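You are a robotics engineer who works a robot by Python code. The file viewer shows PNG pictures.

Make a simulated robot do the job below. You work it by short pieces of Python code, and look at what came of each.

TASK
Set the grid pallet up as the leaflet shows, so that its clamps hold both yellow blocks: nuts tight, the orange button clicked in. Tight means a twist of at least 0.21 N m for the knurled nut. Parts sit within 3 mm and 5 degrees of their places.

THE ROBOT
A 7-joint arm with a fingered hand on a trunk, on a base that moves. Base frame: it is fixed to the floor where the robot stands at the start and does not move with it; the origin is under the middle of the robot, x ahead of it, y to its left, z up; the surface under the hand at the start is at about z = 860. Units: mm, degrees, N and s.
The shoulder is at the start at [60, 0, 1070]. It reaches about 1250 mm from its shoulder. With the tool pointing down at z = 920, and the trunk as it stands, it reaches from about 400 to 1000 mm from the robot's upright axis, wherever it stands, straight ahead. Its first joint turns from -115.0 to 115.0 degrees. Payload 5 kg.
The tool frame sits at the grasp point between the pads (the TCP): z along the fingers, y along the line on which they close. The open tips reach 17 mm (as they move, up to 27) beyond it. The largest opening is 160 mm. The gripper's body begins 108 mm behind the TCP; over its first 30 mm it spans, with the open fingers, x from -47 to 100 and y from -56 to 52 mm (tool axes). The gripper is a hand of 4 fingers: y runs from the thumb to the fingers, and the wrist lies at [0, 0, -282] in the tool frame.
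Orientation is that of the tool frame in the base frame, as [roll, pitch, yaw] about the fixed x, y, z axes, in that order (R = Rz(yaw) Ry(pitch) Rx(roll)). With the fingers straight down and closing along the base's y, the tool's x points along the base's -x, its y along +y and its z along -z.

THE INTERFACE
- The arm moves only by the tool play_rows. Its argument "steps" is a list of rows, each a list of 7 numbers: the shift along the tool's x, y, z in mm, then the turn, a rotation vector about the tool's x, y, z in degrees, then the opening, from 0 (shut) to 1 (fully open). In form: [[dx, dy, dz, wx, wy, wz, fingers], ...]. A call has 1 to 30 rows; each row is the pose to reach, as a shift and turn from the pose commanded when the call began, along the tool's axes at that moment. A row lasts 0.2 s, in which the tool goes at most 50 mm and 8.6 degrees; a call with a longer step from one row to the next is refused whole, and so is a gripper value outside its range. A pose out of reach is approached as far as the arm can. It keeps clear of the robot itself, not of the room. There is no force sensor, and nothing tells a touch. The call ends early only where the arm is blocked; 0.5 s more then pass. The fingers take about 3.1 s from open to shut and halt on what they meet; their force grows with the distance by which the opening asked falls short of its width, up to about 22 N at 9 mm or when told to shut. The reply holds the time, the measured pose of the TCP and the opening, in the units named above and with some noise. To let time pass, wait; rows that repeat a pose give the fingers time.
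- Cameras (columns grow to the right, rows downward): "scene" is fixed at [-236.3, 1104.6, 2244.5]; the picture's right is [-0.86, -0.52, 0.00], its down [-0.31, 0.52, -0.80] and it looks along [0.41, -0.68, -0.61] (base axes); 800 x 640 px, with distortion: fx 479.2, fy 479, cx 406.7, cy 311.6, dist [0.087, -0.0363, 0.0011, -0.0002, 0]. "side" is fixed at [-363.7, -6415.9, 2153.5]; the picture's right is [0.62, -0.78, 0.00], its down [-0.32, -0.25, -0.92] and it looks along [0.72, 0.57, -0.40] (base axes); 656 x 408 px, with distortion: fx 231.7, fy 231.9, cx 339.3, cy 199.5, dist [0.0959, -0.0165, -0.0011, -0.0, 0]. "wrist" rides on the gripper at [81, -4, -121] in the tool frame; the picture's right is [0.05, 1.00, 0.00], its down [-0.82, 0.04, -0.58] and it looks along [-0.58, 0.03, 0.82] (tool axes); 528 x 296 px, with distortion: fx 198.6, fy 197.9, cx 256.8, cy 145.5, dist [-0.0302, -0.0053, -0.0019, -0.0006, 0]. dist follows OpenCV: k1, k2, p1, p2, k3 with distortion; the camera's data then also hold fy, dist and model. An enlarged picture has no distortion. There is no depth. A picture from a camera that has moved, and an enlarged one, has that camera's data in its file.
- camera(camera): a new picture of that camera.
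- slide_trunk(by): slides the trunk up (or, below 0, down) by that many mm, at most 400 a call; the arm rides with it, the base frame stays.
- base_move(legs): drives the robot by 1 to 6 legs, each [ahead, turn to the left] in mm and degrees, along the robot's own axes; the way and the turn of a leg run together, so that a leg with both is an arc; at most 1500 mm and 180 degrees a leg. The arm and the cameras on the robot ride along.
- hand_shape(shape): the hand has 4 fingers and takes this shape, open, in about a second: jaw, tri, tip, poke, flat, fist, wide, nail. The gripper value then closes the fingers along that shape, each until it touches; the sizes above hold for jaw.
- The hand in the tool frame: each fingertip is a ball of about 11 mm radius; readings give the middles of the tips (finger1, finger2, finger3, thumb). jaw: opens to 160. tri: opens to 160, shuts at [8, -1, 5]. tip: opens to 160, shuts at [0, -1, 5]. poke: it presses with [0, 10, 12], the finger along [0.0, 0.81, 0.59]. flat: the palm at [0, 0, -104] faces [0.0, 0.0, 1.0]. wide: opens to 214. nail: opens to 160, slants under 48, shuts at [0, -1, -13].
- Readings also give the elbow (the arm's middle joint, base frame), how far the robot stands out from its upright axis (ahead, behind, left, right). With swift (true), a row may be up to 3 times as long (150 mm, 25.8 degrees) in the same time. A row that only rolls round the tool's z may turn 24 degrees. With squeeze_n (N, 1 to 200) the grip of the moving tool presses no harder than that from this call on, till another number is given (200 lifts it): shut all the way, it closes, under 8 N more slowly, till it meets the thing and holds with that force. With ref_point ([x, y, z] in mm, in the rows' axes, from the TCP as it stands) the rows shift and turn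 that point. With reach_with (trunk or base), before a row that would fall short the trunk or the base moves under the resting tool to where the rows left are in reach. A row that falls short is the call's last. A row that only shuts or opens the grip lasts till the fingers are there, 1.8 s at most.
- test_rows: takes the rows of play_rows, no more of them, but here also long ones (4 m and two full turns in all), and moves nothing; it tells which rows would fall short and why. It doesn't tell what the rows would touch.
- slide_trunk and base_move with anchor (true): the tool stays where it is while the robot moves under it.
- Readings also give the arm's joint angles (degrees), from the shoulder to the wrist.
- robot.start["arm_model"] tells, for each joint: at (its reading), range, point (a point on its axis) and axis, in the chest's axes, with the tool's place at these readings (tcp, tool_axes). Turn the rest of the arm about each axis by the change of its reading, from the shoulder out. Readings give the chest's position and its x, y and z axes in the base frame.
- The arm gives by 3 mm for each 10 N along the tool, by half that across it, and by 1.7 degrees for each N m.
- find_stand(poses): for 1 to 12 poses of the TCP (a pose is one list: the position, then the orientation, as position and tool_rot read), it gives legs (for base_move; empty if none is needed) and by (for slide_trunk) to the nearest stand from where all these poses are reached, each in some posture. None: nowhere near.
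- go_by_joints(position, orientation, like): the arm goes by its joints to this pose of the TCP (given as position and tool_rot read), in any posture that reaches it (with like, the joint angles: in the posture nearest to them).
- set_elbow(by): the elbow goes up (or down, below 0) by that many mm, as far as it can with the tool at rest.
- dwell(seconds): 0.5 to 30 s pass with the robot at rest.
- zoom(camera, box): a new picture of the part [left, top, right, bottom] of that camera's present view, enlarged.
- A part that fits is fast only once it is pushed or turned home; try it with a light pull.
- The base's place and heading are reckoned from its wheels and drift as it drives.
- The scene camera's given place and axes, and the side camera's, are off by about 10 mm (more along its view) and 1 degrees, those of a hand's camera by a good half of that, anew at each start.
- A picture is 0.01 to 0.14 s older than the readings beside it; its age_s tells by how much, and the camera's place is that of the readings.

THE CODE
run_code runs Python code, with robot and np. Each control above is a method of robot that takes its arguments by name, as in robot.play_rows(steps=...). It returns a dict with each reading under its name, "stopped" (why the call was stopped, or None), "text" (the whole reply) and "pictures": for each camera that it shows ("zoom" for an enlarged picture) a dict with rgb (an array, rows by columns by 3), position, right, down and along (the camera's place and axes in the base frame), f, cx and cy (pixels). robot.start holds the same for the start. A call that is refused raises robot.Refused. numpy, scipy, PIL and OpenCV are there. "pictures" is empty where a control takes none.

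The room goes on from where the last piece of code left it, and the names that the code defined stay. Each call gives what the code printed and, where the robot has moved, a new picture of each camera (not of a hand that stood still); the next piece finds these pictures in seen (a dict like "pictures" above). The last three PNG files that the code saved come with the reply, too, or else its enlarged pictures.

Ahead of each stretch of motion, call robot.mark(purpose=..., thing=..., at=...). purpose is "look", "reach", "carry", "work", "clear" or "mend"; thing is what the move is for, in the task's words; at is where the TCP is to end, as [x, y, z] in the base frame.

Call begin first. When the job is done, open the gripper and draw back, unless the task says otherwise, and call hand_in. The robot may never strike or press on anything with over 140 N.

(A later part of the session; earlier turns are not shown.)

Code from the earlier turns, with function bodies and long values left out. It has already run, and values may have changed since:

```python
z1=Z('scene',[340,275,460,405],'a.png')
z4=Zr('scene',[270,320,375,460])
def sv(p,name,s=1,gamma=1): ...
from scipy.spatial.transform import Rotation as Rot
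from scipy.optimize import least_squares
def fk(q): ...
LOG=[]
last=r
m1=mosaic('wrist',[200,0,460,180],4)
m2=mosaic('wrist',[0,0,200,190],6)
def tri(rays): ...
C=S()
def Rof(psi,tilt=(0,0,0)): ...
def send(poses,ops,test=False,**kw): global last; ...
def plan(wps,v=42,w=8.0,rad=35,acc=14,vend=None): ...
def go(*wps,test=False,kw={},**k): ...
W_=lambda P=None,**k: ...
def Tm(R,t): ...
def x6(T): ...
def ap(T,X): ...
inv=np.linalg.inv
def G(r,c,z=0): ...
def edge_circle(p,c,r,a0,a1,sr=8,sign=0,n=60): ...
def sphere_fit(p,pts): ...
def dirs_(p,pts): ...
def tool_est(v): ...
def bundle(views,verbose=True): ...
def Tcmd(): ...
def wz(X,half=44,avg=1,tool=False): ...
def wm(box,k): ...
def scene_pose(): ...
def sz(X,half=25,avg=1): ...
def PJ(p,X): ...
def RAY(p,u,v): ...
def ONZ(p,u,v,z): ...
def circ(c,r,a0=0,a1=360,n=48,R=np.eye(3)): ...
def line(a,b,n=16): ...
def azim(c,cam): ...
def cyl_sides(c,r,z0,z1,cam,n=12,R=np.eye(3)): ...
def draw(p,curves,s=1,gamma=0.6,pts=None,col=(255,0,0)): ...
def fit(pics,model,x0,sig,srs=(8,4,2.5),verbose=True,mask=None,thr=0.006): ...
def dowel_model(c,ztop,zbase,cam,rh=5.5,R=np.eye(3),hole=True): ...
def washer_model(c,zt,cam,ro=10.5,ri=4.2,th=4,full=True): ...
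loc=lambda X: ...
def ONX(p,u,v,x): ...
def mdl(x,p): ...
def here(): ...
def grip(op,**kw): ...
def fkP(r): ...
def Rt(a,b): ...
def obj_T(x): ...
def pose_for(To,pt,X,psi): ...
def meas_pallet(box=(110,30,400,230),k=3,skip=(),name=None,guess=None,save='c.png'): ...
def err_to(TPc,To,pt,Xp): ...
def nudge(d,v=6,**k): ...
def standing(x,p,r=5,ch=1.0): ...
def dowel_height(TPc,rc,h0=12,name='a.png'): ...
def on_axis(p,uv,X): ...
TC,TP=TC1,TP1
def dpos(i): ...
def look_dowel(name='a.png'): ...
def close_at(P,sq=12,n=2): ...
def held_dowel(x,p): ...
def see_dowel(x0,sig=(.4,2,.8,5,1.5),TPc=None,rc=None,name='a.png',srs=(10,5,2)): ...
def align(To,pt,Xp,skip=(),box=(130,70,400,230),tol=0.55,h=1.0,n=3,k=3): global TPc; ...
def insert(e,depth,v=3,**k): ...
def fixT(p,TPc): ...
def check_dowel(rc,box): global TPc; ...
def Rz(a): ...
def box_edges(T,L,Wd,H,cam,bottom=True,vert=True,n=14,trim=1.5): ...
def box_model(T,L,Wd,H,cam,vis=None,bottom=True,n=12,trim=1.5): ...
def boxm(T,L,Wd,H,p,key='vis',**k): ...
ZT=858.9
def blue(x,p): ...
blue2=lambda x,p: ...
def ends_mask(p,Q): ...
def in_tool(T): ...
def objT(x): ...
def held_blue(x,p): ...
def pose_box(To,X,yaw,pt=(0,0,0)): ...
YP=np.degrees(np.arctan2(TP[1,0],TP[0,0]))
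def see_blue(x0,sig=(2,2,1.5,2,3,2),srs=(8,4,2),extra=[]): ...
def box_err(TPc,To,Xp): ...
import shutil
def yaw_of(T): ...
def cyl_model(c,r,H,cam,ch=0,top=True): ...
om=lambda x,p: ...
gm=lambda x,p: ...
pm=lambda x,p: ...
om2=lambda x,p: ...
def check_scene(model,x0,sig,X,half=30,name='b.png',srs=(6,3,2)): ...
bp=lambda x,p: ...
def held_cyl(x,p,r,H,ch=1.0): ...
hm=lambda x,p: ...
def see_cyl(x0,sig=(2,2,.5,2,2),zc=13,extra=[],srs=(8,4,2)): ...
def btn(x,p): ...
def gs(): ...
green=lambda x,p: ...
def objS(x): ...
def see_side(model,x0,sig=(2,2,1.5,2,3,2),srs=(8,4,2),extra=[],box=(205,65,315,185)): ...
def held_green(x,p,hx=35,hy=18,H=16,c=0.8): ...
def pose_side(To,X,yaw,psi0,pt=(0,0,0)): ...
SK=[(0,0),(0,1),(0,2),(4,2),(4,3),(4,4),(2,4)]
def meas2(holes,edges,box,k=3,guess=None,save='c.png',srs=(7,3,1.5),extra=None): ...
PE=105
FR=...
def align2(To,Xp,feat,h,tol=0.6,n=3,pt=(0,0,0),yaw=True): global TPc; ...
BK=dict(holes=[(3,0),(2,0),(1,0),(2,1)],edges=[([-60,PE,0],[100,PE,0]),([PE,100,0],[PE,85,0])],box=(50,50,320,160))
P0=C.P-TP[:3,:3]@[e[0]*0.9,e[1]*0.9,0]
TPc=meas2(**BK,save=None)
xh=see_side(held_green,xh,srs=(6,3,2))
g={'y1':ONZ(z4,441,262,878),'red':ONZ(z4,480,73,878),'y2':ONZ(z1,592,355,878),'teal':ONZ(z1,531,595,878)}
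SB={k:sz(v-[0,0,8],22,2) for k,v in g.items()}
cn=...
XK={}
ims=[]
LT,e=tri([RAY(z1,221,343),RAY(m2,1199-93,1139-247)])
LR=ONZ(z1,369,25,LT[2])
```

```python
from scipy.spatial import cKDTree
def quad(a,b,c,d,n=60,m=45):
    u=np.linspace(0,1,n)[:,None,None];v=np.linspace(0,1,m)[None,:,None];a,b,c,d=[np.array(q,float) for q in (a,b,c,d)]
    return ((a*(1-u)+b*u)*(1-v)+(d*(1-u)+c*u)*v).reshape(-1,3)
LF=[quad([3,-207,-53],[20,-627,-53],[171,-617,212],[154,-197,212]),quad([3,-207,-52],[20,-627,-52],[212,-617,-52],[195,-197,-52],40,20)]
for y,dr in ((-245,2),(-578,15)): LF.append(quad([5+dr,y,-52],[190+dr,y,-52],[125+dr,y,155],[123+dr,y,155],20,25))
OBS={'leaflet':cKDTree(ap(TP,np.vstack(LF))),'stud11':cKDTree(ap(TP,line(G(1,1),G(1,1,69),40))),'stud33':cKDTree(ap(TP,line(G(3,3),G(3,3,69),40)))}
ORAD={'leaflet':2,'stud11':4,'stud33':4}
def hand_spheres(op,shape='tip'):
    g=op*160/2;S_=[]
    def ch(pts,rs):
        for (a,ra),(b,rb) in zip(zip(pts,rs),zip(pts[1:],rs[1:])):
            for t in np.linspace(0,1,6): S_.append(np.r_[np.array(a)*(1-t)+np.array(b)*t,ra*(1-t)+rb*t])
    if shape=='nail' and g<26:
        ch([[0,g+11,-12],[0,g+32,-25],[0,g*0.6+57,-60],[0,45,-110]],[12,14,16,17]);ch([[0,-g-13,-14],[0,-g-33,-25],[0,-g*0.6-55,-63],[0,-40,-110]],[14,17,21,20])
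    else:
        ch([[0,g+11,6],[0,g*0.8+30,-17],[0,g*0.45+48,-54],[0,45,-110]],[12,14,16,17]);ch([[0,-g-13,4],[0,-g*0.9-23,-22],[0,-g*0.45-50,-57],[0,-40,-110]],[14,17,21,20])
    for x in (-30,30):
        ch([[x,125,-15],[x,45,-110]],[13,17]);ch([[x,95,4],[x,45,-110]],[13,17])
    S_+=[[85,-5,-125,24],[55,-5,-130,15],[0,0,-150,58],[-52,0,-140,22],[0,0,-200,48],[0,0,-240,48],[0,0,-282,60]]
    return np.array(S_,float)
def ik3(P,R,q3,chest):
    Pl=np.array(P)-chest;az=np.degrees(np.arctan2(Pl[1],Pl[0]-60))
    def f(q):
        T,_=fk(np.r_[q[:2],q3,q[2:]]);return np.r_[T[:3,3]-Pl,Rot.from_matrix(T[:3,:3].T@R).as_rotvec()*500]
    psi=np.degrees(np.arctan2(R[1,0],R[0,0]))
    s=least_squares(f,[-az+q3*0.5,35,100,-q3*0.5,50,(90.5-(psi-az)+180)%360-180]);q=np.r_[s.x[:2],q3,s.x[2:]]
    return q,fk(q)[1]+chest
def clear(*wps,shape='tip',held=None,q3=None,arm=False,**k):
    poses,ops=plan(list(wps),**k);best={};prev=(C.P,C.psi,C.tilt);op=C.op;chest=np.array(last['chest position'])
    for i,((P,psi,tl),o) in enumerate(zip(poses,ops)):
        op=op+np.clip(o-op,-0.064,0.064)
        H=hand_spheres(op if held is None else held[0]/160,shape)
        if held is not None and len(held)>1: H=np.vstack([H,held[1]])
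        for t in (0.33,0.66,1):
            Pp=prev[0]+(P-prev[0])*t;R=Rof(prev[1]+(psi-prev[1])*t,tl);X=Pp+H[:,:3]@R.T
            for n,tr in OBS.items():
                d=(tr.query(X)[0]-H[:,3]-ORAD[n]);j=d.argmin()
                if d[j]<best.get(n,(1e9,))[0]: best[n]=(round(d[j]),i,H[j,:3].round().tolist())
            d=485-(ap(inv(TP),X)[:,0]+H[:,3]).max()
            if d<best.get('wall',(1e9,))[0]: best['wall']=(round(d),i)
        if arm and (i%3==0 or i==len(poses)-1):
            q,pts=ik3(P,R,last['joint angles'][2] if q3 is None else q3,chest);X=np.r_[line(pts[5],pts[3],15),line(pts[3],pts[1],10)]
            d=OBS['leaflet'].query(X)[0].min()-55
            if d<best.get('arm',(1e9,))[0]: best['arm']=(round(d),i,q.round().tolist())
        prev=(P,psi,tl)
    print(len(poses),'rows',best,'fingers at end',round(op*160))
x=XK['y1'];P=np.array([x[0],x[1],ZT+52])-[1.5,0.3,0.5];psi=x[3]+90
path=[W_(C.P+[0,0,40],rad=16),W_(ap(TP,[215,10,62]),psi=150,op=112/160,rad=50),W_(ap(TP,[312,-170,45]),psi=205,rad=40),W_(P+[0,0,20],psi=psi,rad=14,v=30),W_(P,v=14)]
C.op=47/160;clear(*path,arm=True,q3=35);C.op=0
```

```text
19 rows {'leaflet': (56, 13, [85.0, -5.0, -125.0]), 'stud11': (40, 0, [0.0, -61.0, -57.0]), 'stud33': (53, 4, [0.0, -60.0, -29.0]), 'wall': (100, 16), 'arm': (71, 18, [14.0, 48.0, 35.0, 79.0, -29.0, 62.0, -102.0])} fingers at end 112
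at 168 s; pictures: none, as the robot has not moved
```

```python
robot.mark(purpose='clear',thing='second green plate',at=list(C.P+[0,0,40]))
r=grip(47/160)
xr=see_side(held_green,xh,srs=(6,3,2));box_err(TPc,objS(xr),G(4,0.5))
robot.mark(purpose='reach',thing='first yellow block',at=[x[0],x[1],878])
r=go(*path)
def brick(x,p,L=95.8): return boxm(Tm(Rz(x[3]),x[:3]),L,31.7,19.2,p)
mb=wm([150,60,380,160],4)
xw=fit([mb],brick,[P[0],P[1],ZT-0.5,XK['y1'][3]],[2,2,1,1],srs=(10,5,2))
in_tool(Tm(Rz(xw[3]),xw[:3]));sv(draw(mb,brick(xw,mb),1.3),'b.png')
```

```text
t 169.4 pos [419.2, 311.8, 932.6] rot [-180.0, 0.0, 105.3] open 51.1 stopped None
  tips [[29.6, 121.8, -11.6], [0.8, 33.4, 6.0], [-30.0, 123.0, -12.6], [-0.3, -38.6, 4.8]] q [4.4, 28.3, 46.2, 115.2, -27.5, 47.8, 42.1]
  cmd [417.84 311.96 932.1 ] 105.41 [ 0.  0. -0.]
fit [ 0.86 -1.75 19.13  0.2  -0.31 -0.23] sd [0.1  0.09 0.15 0.36 0.14 0.07] n 78 / 78 med px 0.25
box err [ 0.2 -0.6  0. ] yaw 0.02 up [0.29 0.33]
t 173.7 pos [722.3, 87.5, 911.3] rot [-179.8, -0.1, -142.6] open 110.9 stopped None
  tips [[30.2, 122.7, -13.5], [-0.3, 65.9, 5.4], [-30.0, 123.0, -12.6], [0.5, -68.2, 4.5]] q [26.6, 59.6, 61.8, 78.6, -52.9, 72.7, -88.9]
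  cmd [721.53  88.48 910.4 ] 217.27 [ 0.  0. -0.]
fit [721.57  87.73 858.51 127.2 ] sd [0.06 0.06 0.13 0.08] n 108 / 108 med px 0.23
in tool [ 0.42 -0.62 51.89] long axis [-0.07 57.3   0.  ] up [  0.    0.  -57.3]
at 174 s; pictures: scene, wrist, side, a.png, b.png
```

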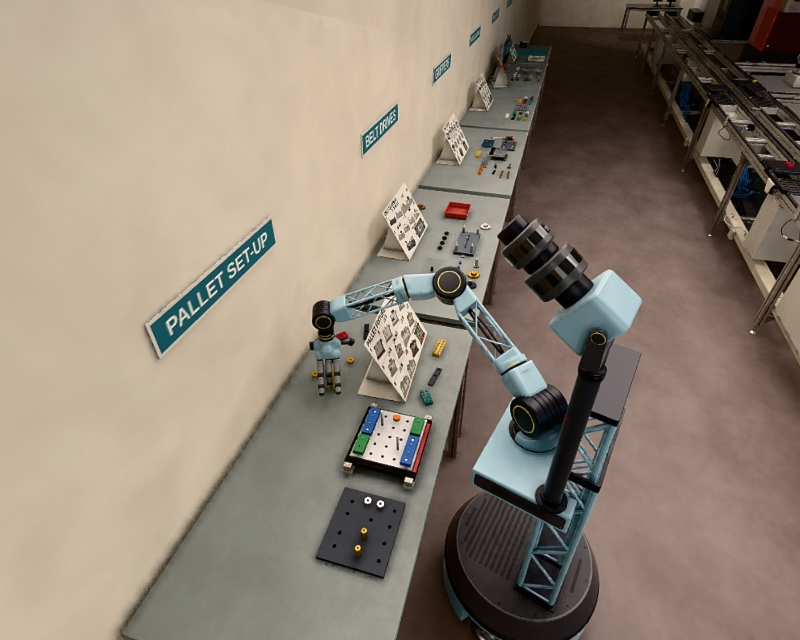

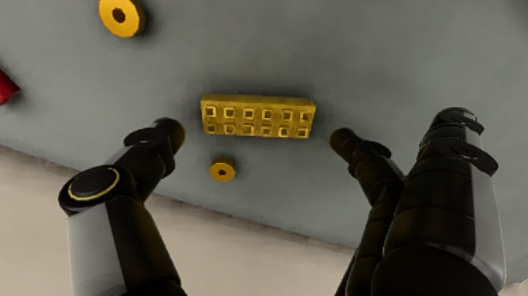

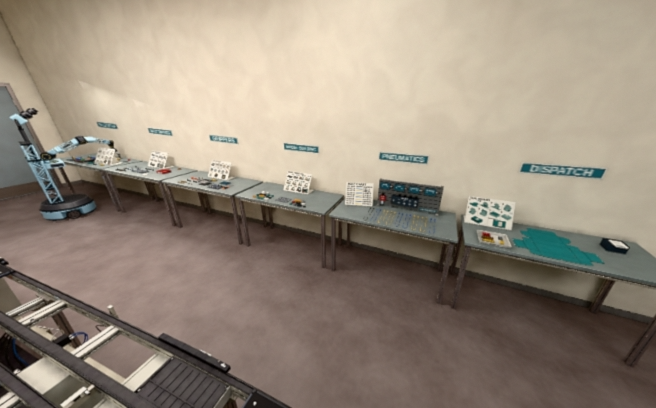

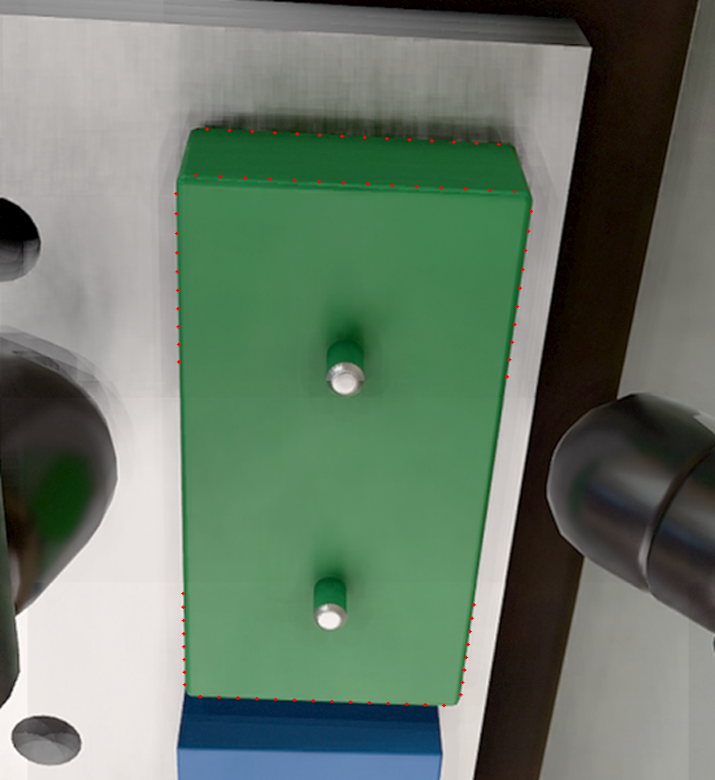

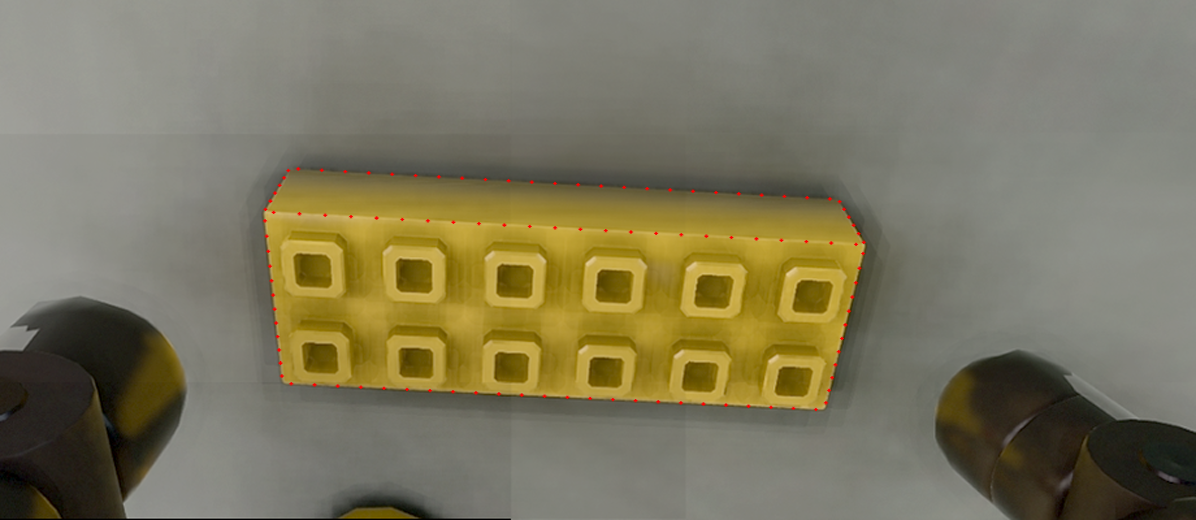

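```python
import inspect
print(xw)
for q3 in (62,45,30,15,0):
    print(q3); clear(W_(np.r_[C.P[:2],877.5],op=0.7),arm=True,q3=q3)
p=robot.camera(camera='scene')['pictures']['scene'];sv(p,'a.png',1.5)
p=robot.camera(camera='wrist')['pictures']['wrist'];sv(p,'b.png',2)
for q3 in (62,45,30,15,0):
    q,pts=ik3(np.r_[C.P[:2],877.5],C.R,q3,np.array(last['chest position']));print(q3,q.round(),pts[3].round(),pts[5].round())
print(OBS['leaflet'].data.min(0),OBS['leaflet'].data.max(0))
```

```text
[721.57  87.73 858.51 127.2 ]
62
3 rows {'leaflet': (53, 2, [30.0, 95.0, 4.0]), 'stud11': (312, 0, [30.0, 125.0, -15.0]), 'stud33': (204, 1, [30.0, 125.0, -15.0]), 'wall': (100, 0), 'arm': (25, 2, [27.0, 62.0, 62.0, 80.0, -56.0, 71.0, -87.0])} fingers at end 112
45
3 rows {'leaflet': (53, 2, [30.0, 95.0, 4.0]), 'stud11': (312, 0, [30.0, 125.0, -15.0]), 'stud33': (204, 1, [30.0, 125.0, -15.0]), 'wall': (100, 0), 'arm': (39, 2, [20.0, 54.0, 45.0, 80.0, -40.0, 63.0, -95.0])} fingers at end 112
30
3 rows {'leaflet': (53, 2, [30.0, 95.0, 4.0]), 'stud11': (312, 0, [30.0, 125.0, -15.0]), 'stud33': (204, 1, [30.0, 125.0, -15.0]), 'wall': (100, 0), 'arm': (48, 2, [12.0, 49.0, 30.0, 80.0, -26.0, 58.0, -104.0])} fingers at end 112
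15
3 rows {'leaflet': (53, 2, [30.0, 95.0, 4.0]), 'stud11': (312, 0, [30.0, 125.0, -15.0]), 'stud33': (204, 1, [30.0, 125.0, -15.0]), 'wall': (100, 0), 'arm': (53, 2, [3.0, 46.0, 15.0, 80.0, -13.0, 56.0, -112.0])} fingers at end 112
0
3 rows {'leaflet': (53, 2, [30.0, 95.0, 4.0]), 'stud11': (312, 0, [30.0, 125.0, -15.0]), 'stud33': (204, 1, [30.0, 125.0, -15.0]), 'wall': (100, 0), 'arm': (55, 2, [-6.0, 45.0, 0.0, 80.0, -0.0, 55.0, -121.0])} fingers at end 112
62 [ 27.  62.  62.  80. -56.  71. -87.] [ 358. -169. 1286.] [ 722.   88. 1159.]
45 [ 20.  54.  45.  80. -40.  63. -95.] [ 346. -112. 1341.] [ 722.   88. 1159.]
30 [  12.   49.   30.   80.  -26.   58. -104.] [ 337.  -59. 1370.] [ 722.   88. 1159.]
15 [   3.   46.   15.   80.  -13.   56. -112.] [ 329.   -7. 1385.] [ 722.   88. 1159.]
0 [  -6.   45.    0.   80.   -0.   55. -121.] [ 323.   44. 1390.] [ 722.   88. 1159.]
[ 413.3  -365.43  860.21] [ 724.36   95.72 1125.21]
at 174 s; pictures: a.png, b.png
```

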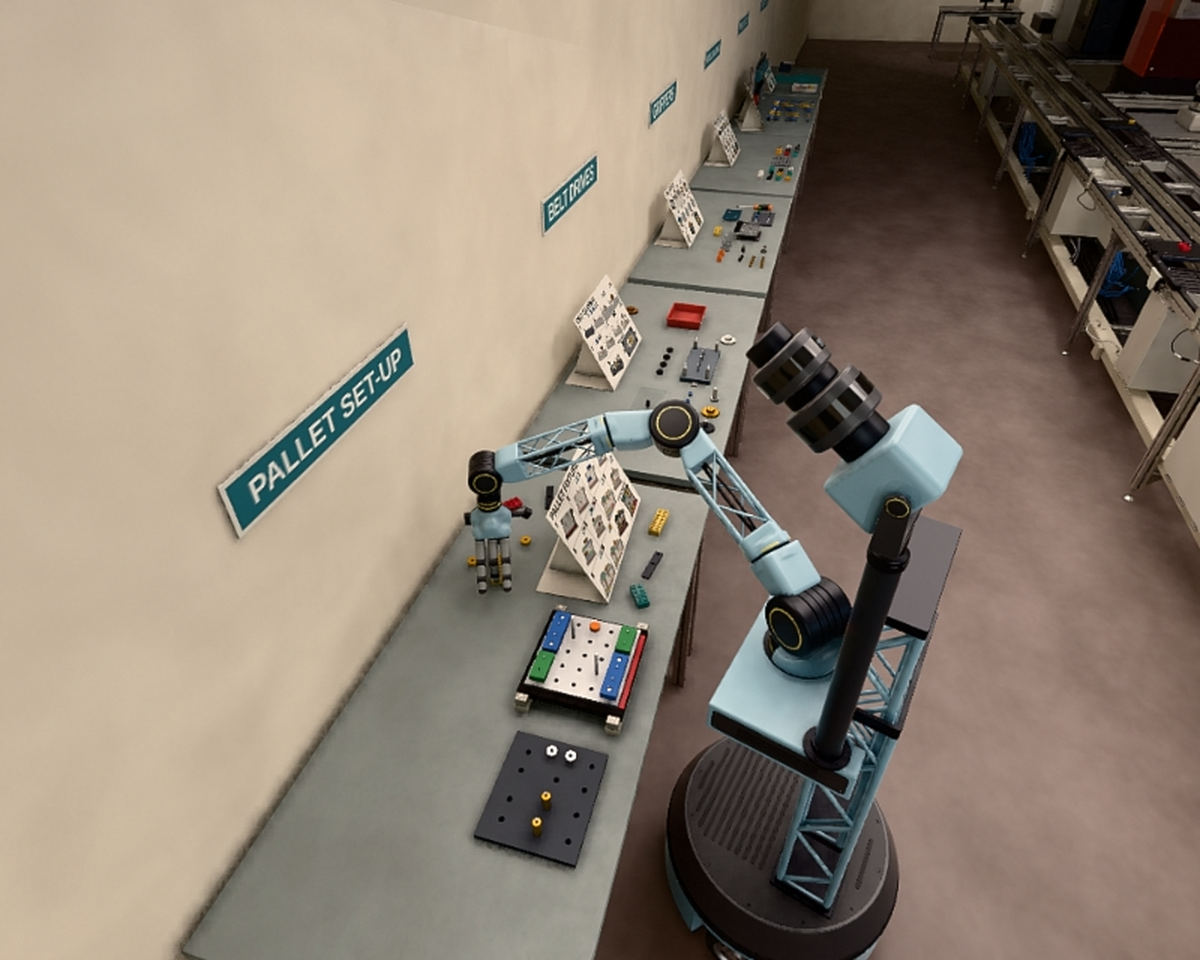

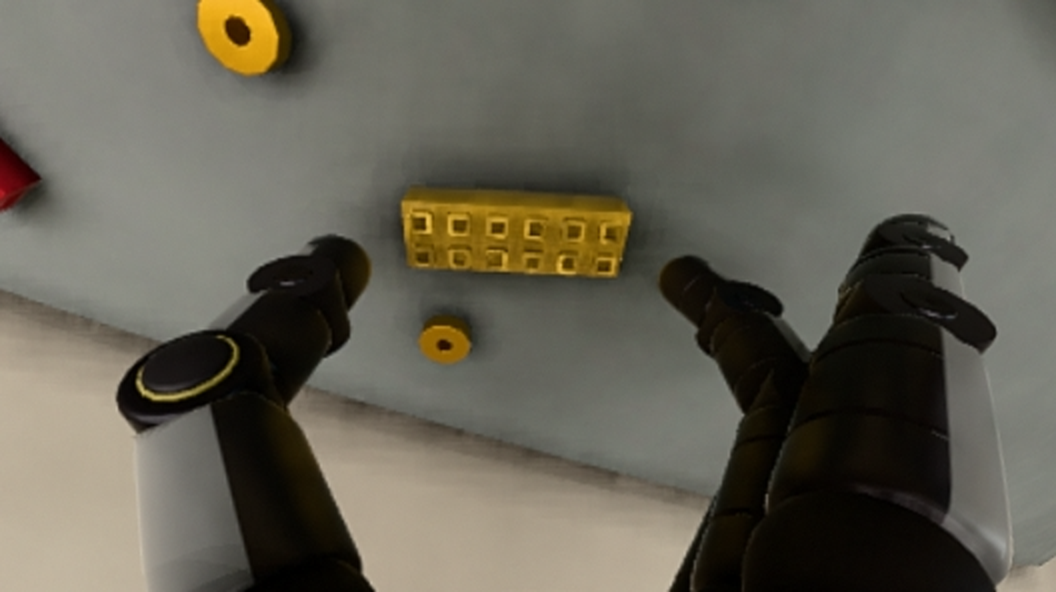

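```python
P=np.r_[xw[:2],877.5]+C.R@np.array([0,1.7,0])
robot.mark(purpose='reach',thing='first yellow block',at=P.tolist())
go(W_(P,v=16))
send([here()]*3,[0,0,0],squeeze_n=16)
print(last['fingertips'])
robot.mark(purpose='carry',thing='first yellow block',at=ap(TP,G(4,3,35)).tolist())
go(W_(C.P+[0,0,25],v=14))
print(last['fingertips'],last['joint angles'])
mb=wm([150,90,380,170],4);sv(mb,'a.png',1.3)
```

```text
t 174.7 pos [721.2, 90.0, 878.0] rot [-179.8, 0.0, -142.7] open 110.9 stopped None
  tips [[30.2, 122.7, -13.5], [-0.3, 65.9, 5.4], [-30.0, 123.0, -12.6], [0.5, -68.2, 4.5]] q [26.6, 61.3, 61.1, 80.0, -54.7, 70.5, -87.6]
  cmd [720.54  89.08 877.5 ] 217.27 [ 0.  0. -0.]
t 176.6 pos [721.3, 89.8, 878.2] rot [-179.9, 0.0, -142.7] open 88.5 stopped None
  tips [[29.9, 109.1, -2.4], [0.3, 52.7, 5.9], [-30.7, 110.0, -2.7], [0.7, -60.0, 4.1]] q [26.6, 61.3, 61.1, 79.9, -54.6, 70.5, -87.6]
  cmd [720.54  89.08 877.5 ] 217.27 [ 0.  0. -0.]
[[29.9, 109.1, -2.4], [0.3, 52.7, 5.9], [-30.7, 110.0, -2.7], [0.7, -60.0, 4.1]]
t 177.7 pos [721.6, 88.9, 903.6] rot [-179.8, 0.0, -142.7] open 88.6 stopped None
  tips [[30.6, 95.1, 4.3], [0.3, 52.7, 5.9], [-30.2, 99.2, 2.8], [0.7, -60.0, 4.1]] q [26.8, 59.7, 61.7, 79.4, -53.3, 72.0, -88.4]
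  cmd [720.54  89.08 902.5 ] 217.27 [ 0.  0. -0.]
[[30.6, 95.1, 4.3], [0.3, 52.7, 5.9], [-30.2, 99.2, 2.8], [0.7, -60.0, 4.1]] [26.8, 59.7, 61.7, 79.4, -53.3, 72.0, -88.4]
at 178 s; pictures: scene, wrist, side, a.png
```

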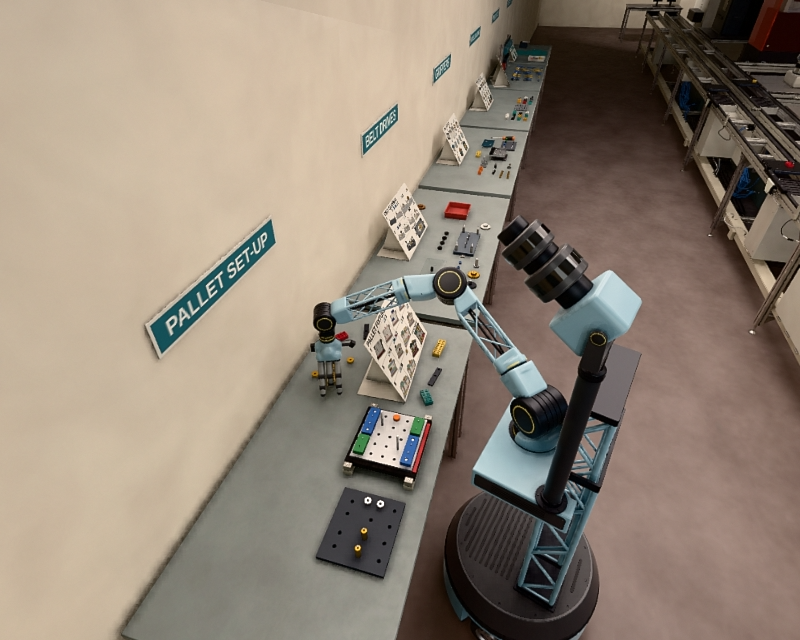

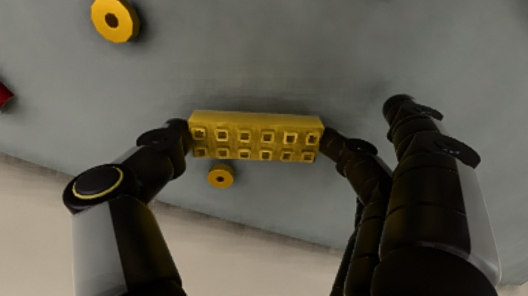

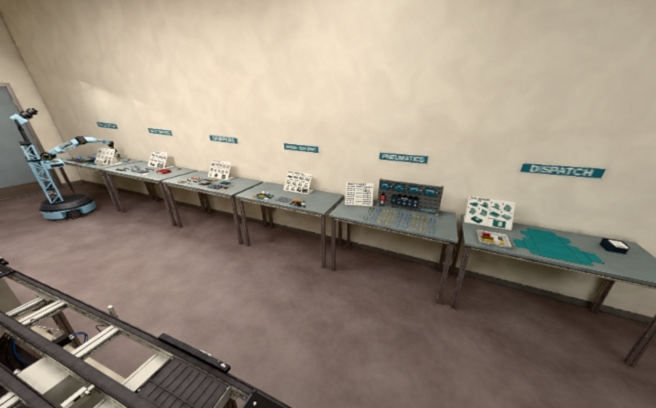

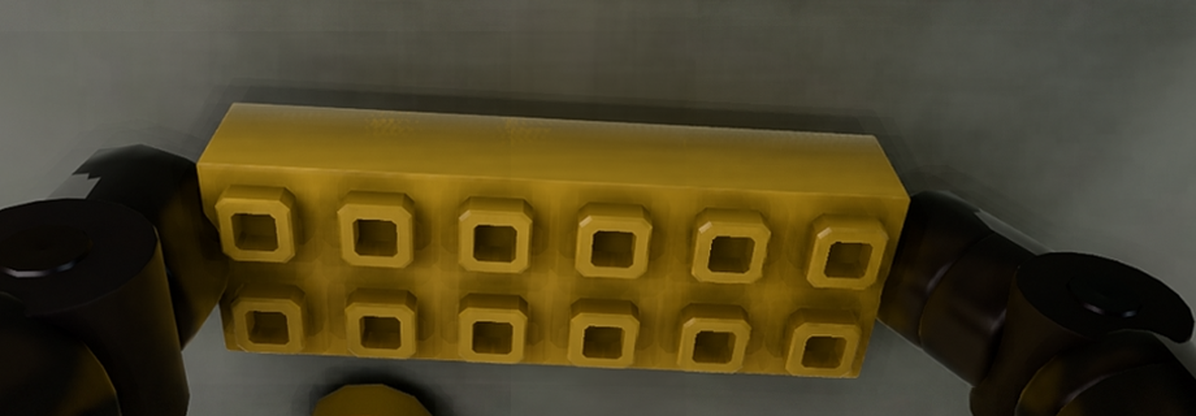

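```python
def held_brick(x,p,L=95.8): return boxm(objT(x),L,31.7,19.2,p,trim=2)
def see_brick(x0,L=95.8,sig=(2,2,1.5,2,3,2),srs=(8,4,2),extra=[]):
    mb=wm([150,90,380,170],4);mt=dict(mb,T=TC)
    x=fit([mt],lambda x,p:held_brick(x,p,L),x0,sig,srs=srs)
    sv(draw(mb,[ap(Tcmd(),c) for c in held_brick(x,mt,L)]+extra,1.3),'a.png');return x
xb=see_brick([0.4,-2.5,19,0,0,0])
print(SK, FR, BK)
print(ap(inv(TP),C.P))
```

```text
fit [-1.35 -2.2  19.27 -0.04 -0.62 -0.05] sd [0.08 0.05 0.11 0.36 0.19 0.21] n 107 / 108 med px 0.25
[(0, 0), (0, 1), (0, 2), (4, 2), (4, 3), (4, 4), (2, 4)] {'holes': [(1, 4), (3, 4), (2, 3), (2, 0)], 'edges': [([-100, -105, 0], [100, -105, 0]), ([-105, -100, 0], [-105, -85, 0]), ([-10, 105, 0], [-55, 105, 0])], 'box': (20, 50, 310, 240)} {'holes': [(3, 0), (2, 0), (1, 0), (2, 1)], 'edges': [([-60, 105, 0], [100, 105, 0]), ([105, 100, 0], [105, 85, 0])], 'box': (50, 50, 320, 160)}
[ 313.59 -236.82  -10.71]
at 178 s; pictures: a.png
```

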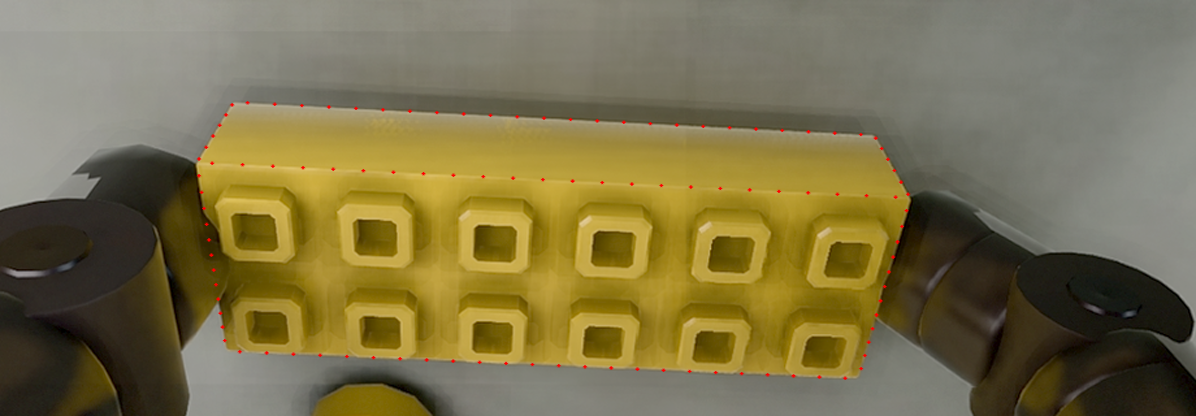

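```python
To=objT(xb)
L_=lambda x,y,z: ap(TP,np.array([x,y,z],float))
tg=pose_box(To,ap(TP,G(4,3,33)+[-0.4,0.7,0])-[1.2,0.4,0.3],YP+90); print(tg)
Hs=np.array([[x,y,10,12] for x in(-8,8) for y in (-42,-20,0,20,40)],float)
wps=[W_(L_(290,-120,50),psi=207,rad=90),W_(L_(170,-42,56),psi=tg['psi'],tilt=tg['tilt'],rad=60),W_(tg['P'],v=30)]
clear(*wps,held=(90,Hs),arm=True)
go(*wps,test=True)
```

```text
{'P': array([439.35, 218.23, 965.19]), 'psi': np.float64(195.47113074354584), 'tilt': array([ 0.04,  0.62, -0.  ])}
12 rows {'leaflet': (50, 4, [85.0, -5.0, -125.0]), 'stud11': (70, 11, [30.0, 85.0, -19.0]), 'stud33': (13, 11, [8.0, 0.0, 10.0]), 'wall': (102, 0), 'arm': (48, 0, [26.0, 59.0, 62.0, 80.0, -53.0, 72.0, -87.0])} fingers at end 0
12 every row is in reach
fingertips at the last pose, as now bent (base frame): [[386.0, 302.0, 962.0], [426.0, 269.0, 960.0], [443.0, 323.0, 962.0], [456.0, 161.0, 962.0]]
at 178 s; pictures: scene, wrist, side
```

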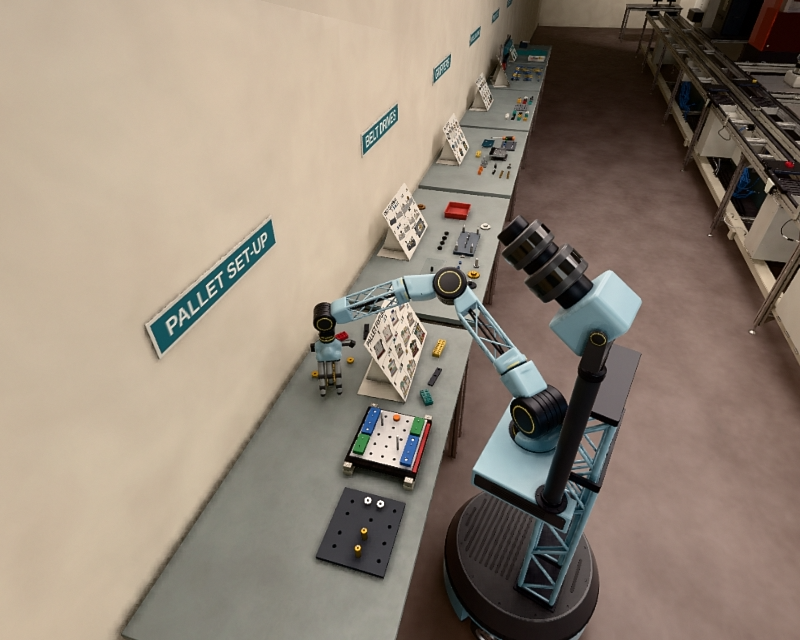

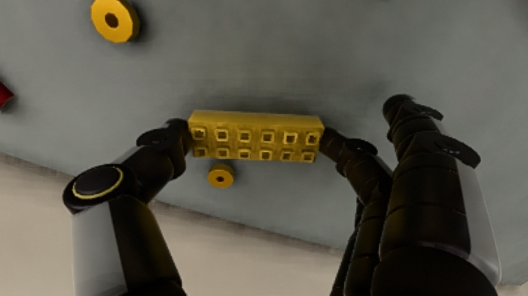

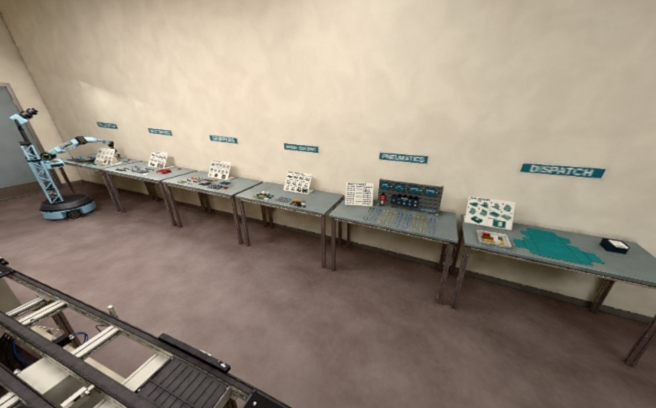

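```python
go(*wps)
xb=see_brick(xb)
TPc=meas_pallet((150,0,440,110),skip=SK,guess=gs())
To=objT(xb);box_err(TPc,To,G(4,3,16))
mb=wm([150,60,380,170],4);sv(mb,'b.png',1.3,0.8)
```

```text
t 180.5 pos [440.0, 218.4, 965.9] rot [-179.6, -0.7, -164.3] open 100.4 stopped None
  tips [[29.5, 94.5, 5.5], [0.3, 52.7, 5.9], [-29.6, 95.8, 3.7], [0.7, -60.0, 4.1]] q [28.3, 31.1, 65.2, 117.1, -35.0, 55.0, -50.0]
  cmd [439.35 218.23 965.19] 195.47 [ 0.04  0.62 -0.  ]
fit [-1.48 -2.23 18.35  0.51 -0.67 -0.26] sd [0.08 0.05 0.11 0.38 0.18 0.23] n 107 / 108 med px 0.27
pallet: [(2, 1), (2, 2), (2, 3), (3, 2), (3, 4)] delta [ 0.1   0.78 -0.67  0.16  0.38 -0.15] rms 0.03 sd [0.01 0.02 0.06]
box err [-1.74  0.14 18.92] yaw 0.37 up [-0.43  0.7 ]
at 181 s; pictures: scene, wrist, side, a.png, c.png, b.png
```

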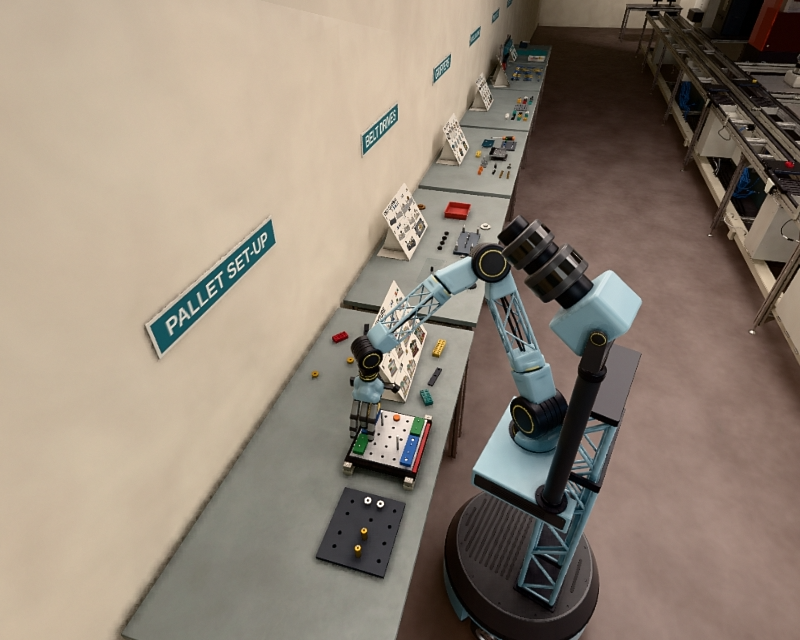

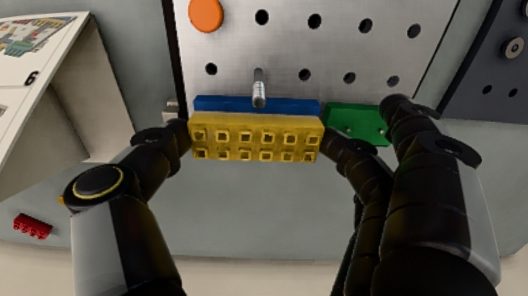

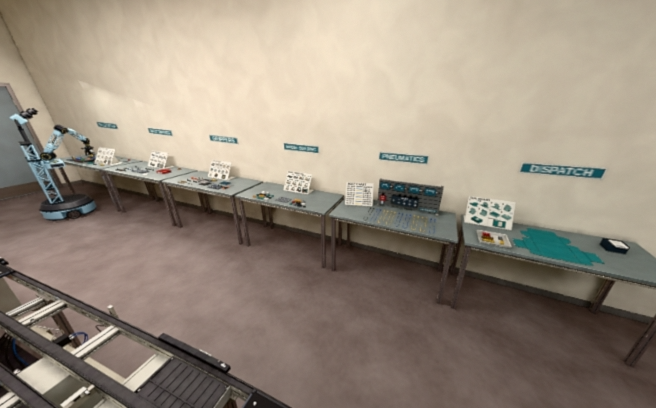

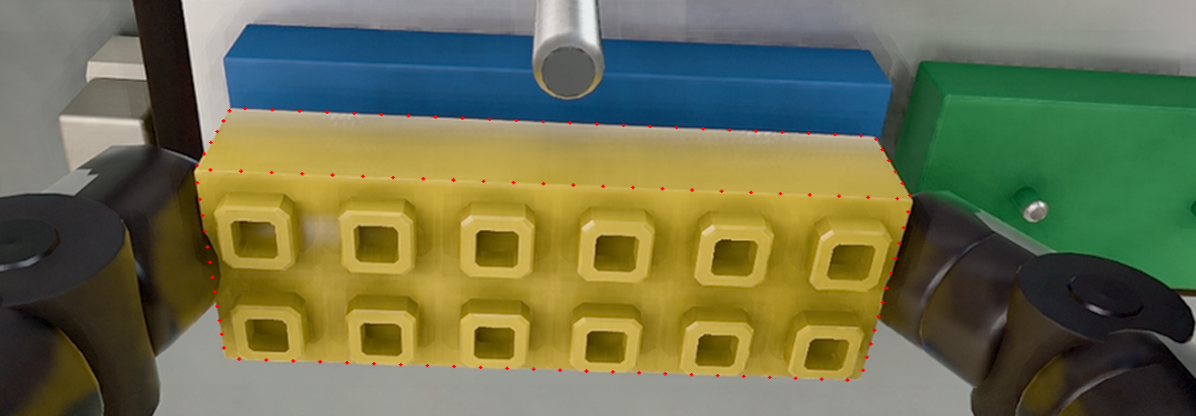

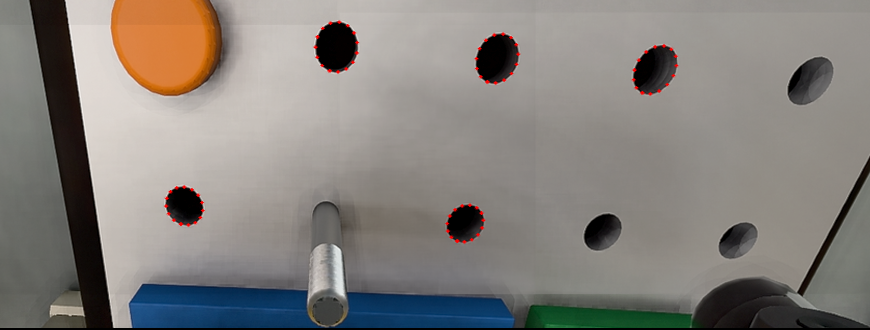

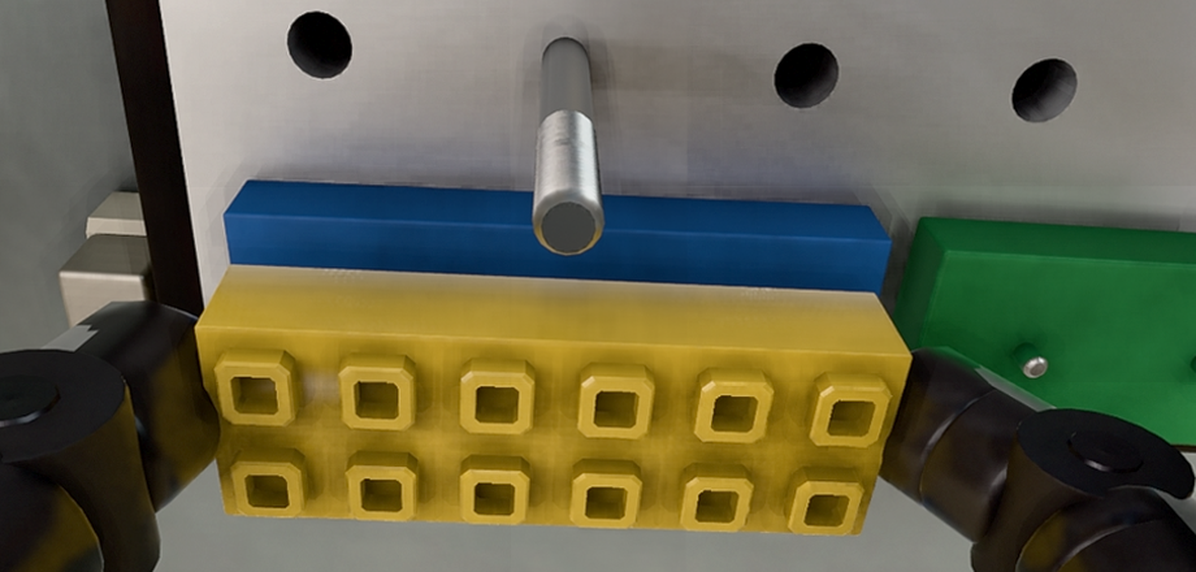

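```python
for i in range(3):
    r=robot.camera(camera='wrist');print({k:r.get(k) for k in('time','opening','fingertips','position')})
print(last['text'])
for P,psi,tl,r in LOG[-14:]: print(r['time'],r['opening'],r['fingertips'][1],r['fingertips'][3])
xb=see_brick(xb)
m=wm([150,60,380,170],4)
def blue_m(x,p):
    T=TPc@Tm(Rz(90+x[2]),G(4,3,0)+[x[0],x[1],0])
    return [ap(T,c) for c in [line([-53,18,15.2],[-10,18,15.2],14),line([10,18,15.2],[53,18,15.2],14),line([-53,18,0.3],[-10,18,0.3],14),line([10,18,0.3],[53,18,0.3],14),line([-55,17,15.5],[-55,8,15.5],8),line([55,17,15.5],[55,8,15.5],8),line([-55,18,2],[-55,18,14],8),line([55,18,2],[55,18,14],8)]]
xx=fit([m],blue_m,[-0.4,0.7,0],[1,1,1],srs=(6,3,2));sv(draw(m,blue_m(xx,m),1.3),'b.png')
```

```text
{'time': None, 'opening': None, 'fingertips': None, 'position': None}
{'time': None, 'opening': None, 'fingertips': None, 'position': None}
{'time': None, 'opening': None, 'fingertips': None, 'position': None}
time: 180.5
position: [440.0, 218.4, 965.9]
tool_rot: [-179.6, -0.7, -164.3]
opening: 100.4
shape: tip
fingertips: [[29.5, 94.5, 5.5], [0.3, 52.7, 5.9], [-29.6, 95.8, 3.7], [0.7, -60.0, 4.1]]
joint angles: [28.3, 31.1, 65.2, 117.1, -35.0, 55.0, -50.0]
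elbow: [198.8, -89.7, 1489.6]
joints allow a turn about the tool's z of: [250.0, 0.0]
trunk travel left (down, up): [-425.0, 565.0]
robot x, y, heading: [-122.6, -2.8, -0.0]
stands out: [627.0, 310.0, 350.0, 350.0]
chest position: [-119.3, 0.8, 1068.8]
chest axes: [[1.0, 0.0016, -0.0001], [-0.0016, 1.0, -0.0002], [0.0001, 0.0002, 1.0]]
150.3 32.2 [0.0, 23.9, 6.1] [-0.1, -29.1, 3.6]
151.8 32.2 [0.0, 23.9, 6.1] [-0.1, -29.1, 3.6]
153.3 48.1 [0.3, 34.2, 5.9] [0.3, -37.5, 4.1]
159.3 48.1 [0.3, 34.2, 5.9] [0.3, -37.5, 4.1]
160.5 48.1 [0.3, 34.2, 5.9] [0.3, -37.5, 4.1]
162.4 32.3 [0.2, 23.9, 5.5] [-0.2, -28.4, 4.4]
166.3 32.5 [0.2, 23.9, 5.5] [-0.2, -28.4, 4.4]
167.9 32.5 [0.2, 23.9, 5.5] [-0.2, -28.4, 4.4]
169.4 51.1 [0.8, 33.4, 6.0] [-0.3, -38.6, 4.8]
173.7 110.9 [-0.3, 65.9, 5.4] [0.5, -68.2, 4.5]
174.7 110.9 [-0.3, 65.9, 5.4] [0.5, -68.2, 4.5]
176.6 88.5 [0.3, 52.7, 5.9] [0.7, -60.0, 4.1]
177.7 88.6 [0.3, 52.7, 5.9] [0.7, -60.0, 4.1]
180.5 100.4 [0.3, 52.7, 5.9] [0.7, -60.0, 4.1]
fit [-1.47 -2.22 18.35  0.6  -0.66 -0.21] sd [0.09 0.05 0.11 0.37 0.19 0.22] n 108 / 108 med px 0.29
fit [0.51 0.94 0.98] sd [0.03 0.06 0.05] n 88 / 88 med px 0.23
at 181 s; pictures: a.png, b.png
```

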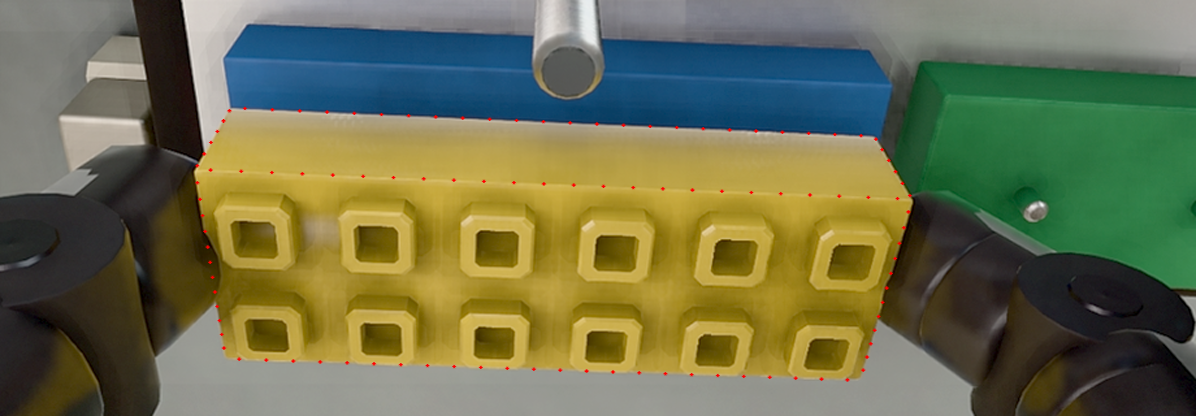

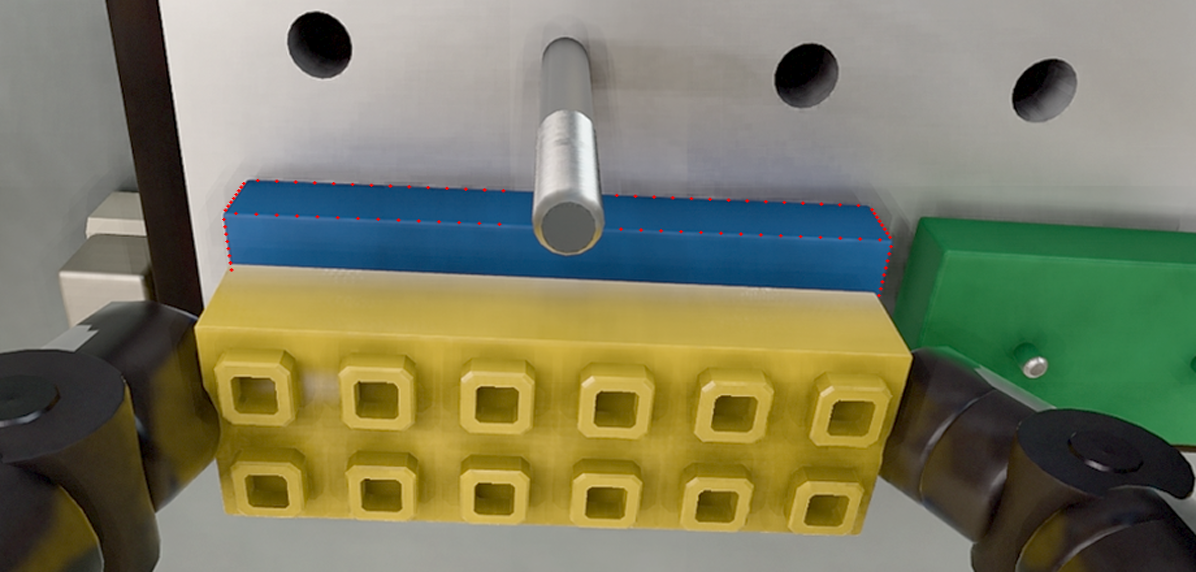

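```python
Xp=G(4,3,16)+[0.2,0.9,0];To=objT(xb)
e,yw,up=box_err(TPc,To,Xp)
go(W_(C.P+TP[:3,:3]@[-e[0],-e[1],8.5-e[2]],psi=C.psi+0.4,tilt=C.tilt+[-0.4,0,0],v=8))
def chk_brick(G0,box=(150,0,440,110),L=95.8):
    global xb,TPc,To
    xb=see_brick(xb,L);To=objT(xb)
    TPc=meas_pallet(box,skip=SK,guess=gs(),save=None)
    return box_err(TPc,To,G0)
chk_brick(G(4,3,16))
m=wm([150,60,380,170],4);xx=fit([m],blue_m,[0.2,0.9,0.8],[1,1,1],srs=(6,3,2));sv(draw(m,blue_m(xx,m),1.3),'b.png')
```

```text
box err [-1.95 -0.76 18.92] yaw 0.32 up [-0.42  0.8 ]
t 181.4 pos [439.9, 219.0, 956.1] rot [179.7, -0.9, -164.3] open 100.4 stopped None
  tips [[29.5, 94.5, 5.5], [0.3, 52.7, 5.9], [-29.6, 95.8, 3.7], [0.7, -60.0, 4.1]] q [27.4, 32.3, 64.3, 116.9, -35.7, 54.4, -49.6]
  cmd [441.03 219.48 954.77] 195.87 [-0.36  0.62 -0.  ]
fit [-1.41 -2.25 18.29  0.55 -0.5  -0.2 ] sd [0.09 0.05 0.11 0.38 0.2  0.23] n 108 / 108 med px 0.35
pallet: [(2, 1), (2, 2), (2, 3), (3, 2), (3, 4)] delta [-0.07 -0.49 -0.77  0.04  0.05  0.19] rms 0.03 sd [0.01 0.01 0.05]
box err [0.29 1.71 8.1 ] yaw 0.36 up [0.07 0.23]
fit [0.52 0.95 0.98] sd [0.03 0.06 0.05] n 88 / 88 med px 0.23
at 181 s; pictures: scene, wrist, side, a.png, b.png
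```

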